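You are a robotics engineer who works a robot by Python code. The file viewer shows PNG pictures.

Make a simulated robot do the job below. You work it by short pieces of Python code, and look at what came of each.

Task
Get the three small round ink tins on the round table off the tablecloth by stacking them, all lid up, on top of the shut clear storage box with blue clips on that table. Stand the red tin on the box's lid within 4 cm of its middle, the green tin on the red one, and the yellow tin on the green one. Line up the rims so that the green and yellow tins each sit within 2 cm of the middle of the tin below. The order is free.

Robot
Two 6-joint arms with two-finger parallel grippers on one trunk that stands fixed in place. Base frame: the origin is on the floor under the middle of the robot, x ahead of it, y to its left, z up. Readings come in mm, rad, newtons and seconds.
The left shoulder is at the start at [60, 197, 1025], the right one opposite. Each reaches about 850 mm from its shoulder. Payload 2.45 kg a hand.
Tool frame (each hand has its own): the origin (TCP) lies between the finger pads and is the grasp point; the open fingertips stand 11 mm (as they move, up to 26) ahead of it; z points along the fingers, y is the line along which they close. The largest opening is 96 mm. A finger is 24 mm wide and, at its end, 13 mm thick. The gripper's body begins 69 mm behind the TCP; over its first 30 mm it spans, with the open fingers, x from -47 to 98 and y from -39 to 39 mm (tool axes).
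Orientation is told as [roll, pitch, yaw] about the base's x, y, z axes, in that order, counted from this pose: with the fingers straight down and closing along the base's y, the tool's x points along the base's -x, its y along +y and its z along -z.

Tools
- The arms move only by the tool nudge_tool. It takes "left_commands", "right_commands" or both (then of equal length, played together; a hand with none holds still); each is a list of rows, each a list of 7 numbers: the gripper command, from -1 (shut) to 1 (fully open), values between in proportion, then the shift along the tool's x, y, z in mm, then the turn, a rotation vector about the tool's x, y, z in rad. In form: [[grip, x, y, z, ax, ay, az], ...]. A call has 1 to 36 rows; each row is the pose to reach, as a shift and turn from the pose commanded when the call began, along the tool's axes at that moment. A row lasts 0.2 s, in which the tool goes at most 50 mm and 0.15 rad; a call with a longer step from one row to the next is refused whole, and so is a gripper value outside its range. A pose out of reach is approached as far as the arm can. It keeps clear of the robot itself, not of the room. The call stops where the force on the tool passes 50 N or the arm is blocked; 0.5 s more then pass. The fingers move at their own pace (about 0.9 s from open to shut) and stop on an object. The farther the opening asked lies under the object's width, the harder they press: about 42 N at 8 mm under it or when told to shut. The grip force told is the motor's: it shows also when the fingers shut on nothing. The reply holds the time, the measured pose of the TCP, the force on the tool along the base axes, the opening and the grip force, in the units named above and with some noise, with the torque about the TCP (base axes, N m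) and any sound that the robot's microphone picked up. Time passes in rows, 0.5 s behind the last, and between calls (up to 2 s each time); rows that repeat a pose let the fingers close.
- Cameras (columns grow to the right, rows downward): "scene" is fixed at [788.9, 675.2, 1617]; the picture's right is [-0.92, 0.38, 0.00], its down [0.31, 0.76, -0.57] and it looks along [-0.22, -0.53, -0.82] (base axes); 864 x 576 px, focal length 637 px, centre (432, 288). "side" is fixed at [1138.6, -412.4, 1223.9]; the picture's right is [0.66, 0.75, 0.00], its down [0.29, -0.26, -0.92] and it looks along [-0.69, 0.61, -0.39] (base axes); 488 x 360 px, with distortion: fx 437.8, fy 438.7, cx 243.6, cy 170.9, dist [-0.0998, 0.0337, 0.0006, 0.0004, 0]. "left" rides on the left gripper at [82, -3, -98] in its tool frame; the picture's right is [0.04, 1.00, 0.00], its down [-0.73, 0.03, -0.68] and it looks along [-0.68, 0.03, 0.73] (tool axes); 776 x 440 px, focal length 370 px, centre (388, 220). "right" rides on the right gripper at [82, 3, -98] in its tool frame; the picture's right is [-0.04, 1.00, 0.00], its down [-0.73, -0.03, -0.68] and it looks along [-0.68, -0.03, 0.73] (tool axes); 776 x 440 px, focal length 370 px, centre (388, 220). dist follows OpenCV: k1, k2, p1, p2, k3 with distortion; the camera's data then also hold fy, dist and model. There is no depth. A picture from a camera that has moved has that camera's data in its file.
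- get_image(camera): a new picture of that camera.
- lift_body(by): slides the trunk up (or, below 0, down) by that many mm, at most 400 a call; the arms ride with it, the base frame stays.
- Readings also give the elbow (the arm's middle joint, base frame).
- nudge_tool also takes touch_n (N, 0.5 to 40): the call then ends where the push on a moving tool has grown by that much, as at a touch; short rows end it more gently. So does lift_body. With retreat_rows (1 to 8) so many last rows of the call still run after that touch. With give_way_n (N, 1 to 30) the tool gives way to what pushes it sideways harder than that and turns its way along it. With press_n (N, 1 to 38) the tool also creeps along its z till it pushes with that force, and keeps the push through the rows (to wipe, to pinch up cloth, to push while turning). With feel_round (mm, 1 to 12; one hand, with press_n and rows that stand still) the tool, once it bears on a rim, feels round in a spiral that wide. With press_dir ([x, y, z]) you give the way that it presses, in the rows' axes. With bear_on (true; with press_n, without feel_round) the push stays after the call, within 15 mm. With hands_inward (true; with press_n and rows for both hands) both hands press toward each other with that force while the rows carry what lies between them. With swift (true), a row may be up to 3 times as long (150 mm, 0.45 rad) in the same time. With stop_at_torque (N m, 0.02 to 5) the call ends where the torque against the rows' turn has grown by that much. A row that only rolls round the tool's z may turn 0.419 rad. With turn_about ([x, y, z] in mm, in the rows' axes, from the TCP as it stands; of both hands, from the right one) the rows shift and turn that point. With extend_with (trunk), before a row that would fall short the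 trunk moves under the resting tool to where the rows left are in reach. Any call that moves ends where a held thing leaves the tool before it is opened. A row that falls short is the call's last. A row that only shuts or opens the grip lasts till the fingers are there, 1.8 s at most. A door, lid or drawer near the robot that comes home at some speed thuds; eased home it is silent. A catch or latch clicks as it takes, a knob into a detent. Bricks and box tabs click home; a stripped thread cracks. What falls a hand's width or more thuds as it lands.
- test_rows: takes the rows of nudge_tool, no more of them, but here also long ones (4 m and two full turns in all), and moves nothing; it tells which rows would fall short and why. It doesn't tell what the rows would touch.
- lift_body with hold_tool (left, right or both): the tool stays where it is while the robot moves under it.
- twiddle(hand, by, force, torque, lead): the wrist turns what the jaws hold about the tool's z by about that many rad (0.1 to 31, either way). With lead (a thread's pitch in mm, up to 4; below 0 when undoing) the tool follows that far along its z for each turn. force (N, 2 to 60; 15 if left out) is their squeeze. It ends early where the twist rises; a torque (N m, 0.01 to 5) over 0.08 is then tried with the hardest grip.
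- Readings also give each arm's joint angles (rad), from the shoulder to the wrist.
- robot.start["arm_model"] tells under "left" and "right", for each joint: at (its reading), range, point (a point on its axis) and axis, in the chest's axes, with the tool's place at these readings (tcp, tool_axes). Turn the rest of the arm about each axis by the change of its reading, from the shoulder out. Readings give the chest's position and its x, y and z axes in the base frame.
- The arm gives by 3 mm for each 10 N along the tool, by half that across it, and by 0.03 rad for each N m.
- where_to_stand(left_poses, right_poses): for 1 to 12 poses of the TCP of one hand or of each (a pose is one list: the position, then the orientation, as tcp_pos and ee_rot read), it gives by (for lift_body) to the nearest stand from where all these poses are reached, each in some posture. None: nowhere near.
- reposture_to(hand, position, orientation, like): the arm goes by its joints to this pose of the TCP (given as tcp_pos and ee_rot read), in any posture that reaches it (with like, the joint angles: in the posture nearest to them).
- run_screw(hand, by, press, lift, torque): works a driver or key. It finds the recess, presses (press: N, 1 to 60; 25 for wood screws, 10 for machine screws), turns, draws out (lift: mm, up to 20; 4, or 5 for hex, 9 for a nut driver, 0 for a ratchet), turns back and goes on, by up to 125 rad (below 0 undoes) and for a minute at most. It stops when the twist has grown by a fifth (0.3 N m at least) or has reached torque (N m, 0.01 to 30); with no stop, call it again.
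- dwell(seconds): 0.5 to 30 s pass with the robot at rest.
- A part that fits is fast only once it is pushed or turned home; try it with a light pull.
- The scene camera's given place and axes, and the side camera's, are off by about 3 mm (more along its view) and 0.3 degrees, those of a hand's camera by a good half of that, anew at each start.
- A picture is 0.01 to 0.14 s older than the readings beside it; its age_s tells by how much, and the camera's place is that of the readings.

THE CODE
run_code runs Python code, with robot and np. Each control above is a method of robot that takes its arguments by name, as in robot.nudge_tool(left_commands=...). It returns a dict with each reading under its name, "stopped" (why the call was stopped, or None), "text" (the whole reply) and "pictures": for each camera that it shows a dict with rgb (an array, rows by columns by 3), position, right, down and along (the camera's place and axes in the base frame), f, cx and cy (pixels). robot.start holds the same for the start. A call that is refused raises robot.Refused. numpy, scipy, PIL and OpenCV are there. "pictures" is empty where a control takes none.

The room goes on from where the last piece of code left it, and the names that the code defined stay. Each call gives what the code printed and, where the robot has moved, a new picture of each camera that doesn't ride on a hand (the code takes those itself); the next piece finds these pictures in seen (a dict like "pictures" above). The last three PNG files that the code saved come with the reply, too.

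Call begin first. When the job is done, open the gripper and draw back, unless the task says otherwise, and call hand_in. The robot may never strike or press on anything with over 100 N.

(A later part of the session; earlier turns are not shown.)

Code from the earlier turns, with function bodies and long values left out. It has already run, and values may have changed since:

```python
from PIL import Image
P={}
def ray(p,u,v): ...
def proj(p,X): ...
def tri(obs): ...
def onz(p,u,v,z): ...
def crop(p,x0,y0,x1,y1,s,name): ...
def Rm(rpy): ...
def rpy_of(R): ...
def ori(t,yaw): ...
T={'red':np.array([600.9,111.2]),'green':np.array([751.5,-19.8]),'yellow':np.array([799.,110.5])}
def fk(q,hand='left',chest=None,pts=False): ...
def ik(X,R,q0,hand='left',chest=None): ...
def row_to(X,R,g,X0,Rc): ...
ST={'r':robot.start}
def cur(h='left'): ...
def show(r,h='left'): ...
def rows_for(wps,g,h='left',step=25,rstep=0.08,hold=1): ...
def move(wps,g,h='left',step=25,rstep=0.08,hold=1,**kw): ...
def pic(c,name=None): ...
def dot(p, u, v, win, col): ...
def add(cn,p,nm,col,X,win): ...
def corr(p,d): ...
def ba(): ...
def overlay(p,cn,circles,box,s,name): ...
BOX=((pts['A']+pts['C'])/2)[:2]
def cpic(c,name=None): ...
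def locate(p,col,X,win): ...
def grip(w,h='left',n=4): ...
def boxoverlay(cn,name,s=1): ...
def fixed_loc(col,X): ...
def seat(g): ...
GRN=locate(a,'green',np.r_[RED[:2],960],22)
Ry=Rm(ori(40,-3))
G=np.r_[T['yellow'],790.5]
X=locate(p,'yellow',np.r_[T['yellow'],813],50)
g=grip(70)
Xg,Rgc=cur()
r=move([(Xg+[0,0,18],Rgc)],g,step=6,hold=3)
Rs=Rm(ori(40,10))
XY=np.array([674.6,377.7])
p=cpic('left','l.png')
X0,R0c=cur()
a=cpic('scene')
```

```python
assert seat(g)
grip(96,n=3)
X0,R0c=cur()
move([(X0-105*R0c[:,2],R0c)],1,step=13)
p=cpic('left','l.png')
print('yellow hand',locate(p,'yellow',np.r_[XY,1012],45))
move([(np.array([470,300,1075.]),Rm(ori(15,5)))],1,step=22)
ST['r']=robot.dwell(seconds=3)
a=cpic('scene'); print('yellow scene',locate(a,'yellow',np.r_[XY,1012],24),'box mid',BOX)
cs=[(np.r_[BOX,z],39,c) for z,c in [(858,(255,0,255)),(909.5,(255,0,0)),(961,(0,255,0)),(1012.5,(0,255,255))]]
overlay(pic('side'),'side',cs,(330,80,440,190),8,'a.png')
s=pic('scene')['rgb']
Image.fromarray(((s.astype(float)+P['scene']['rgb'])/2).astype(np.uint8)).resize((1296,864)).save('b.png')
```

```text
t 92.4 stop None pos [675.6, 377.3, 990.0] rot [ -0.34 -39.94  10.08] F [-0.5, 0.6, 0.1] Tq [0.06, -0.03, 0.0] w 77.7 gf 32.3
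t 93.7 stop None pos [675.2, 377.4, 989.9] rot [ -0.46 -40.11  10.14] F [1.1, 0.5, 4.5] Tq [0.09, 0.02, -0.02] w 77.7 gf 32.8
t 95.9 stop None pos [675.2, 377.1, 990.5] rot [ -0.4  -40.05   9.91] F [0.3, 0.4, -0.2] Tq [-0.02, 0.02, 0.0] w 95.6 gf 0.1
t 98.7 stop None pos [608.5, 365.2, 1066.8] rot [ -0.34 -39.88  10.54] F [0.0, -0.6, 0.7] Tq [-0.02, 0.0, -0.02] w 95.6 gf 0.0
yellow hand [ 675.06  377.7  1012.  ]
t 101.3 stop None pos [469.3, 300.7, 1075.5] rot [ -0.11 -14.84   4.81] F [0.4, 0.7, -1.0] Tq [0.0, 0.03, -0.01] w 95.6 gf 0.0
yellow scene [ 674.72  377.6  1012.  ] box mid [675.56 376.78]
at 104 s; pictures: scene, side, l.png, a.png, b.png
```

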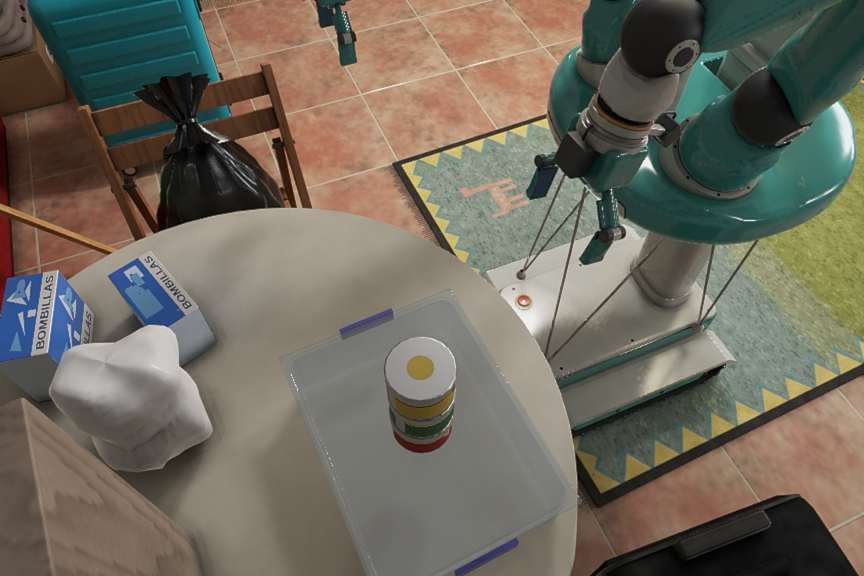

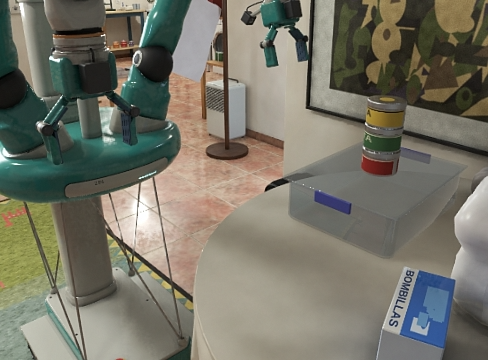

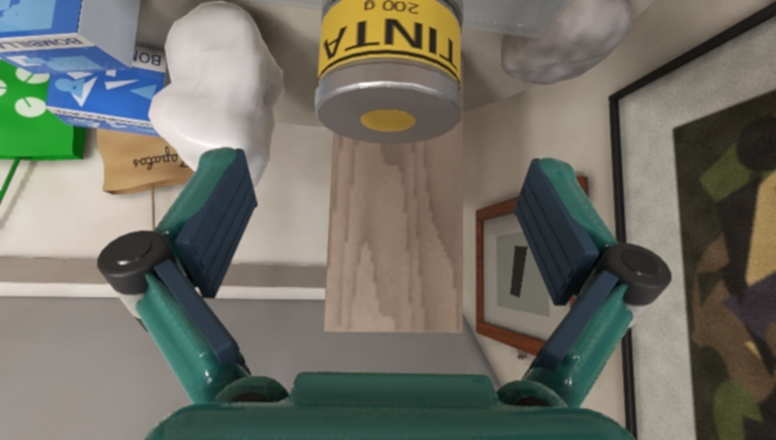

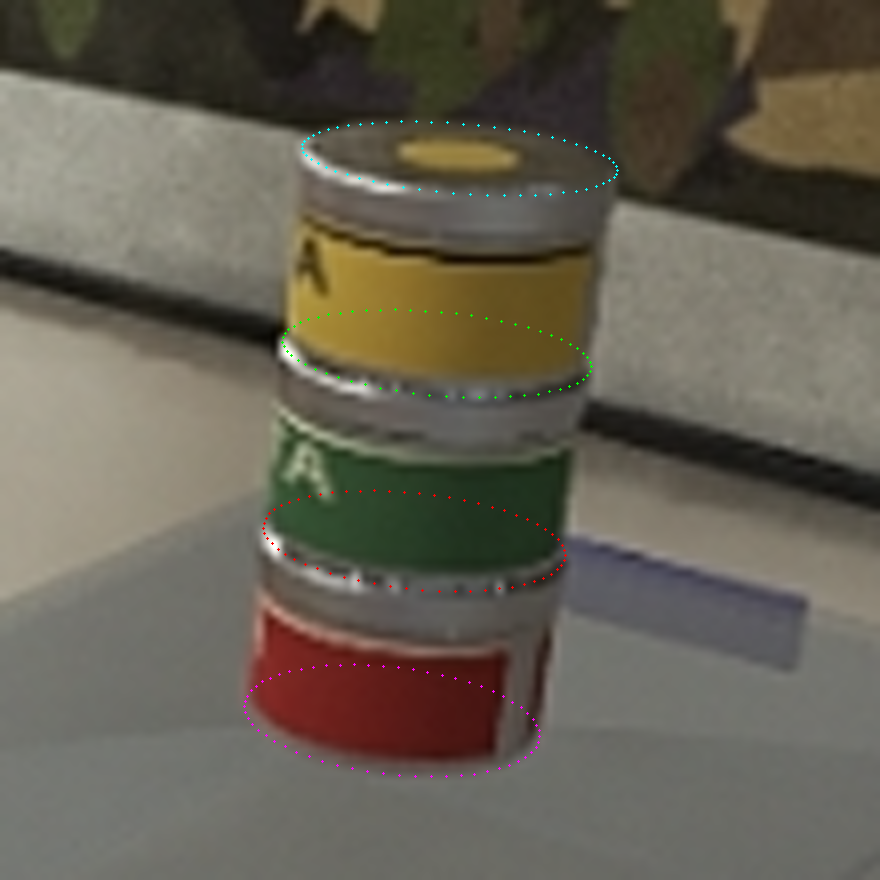

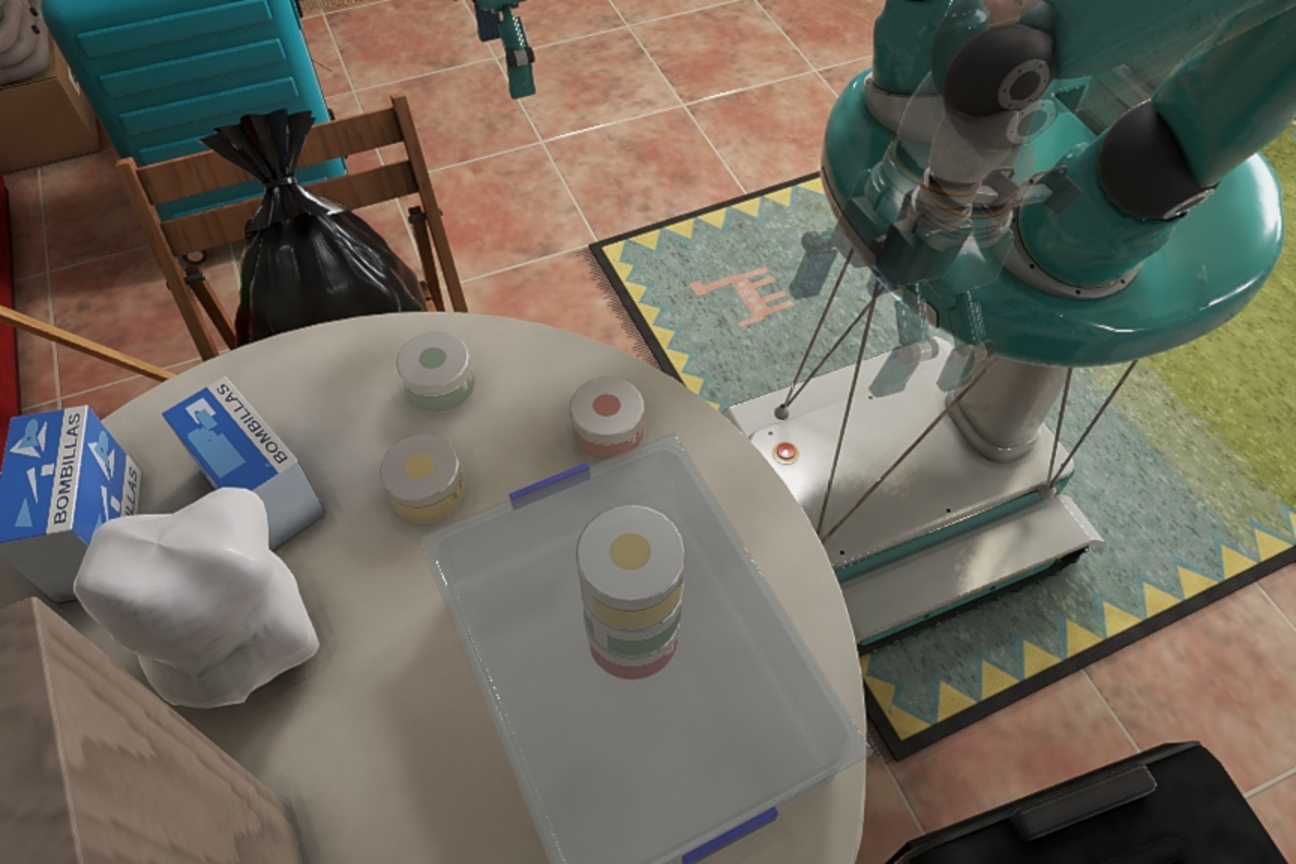

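Request:
hand_in()

```text
Handed in.
```

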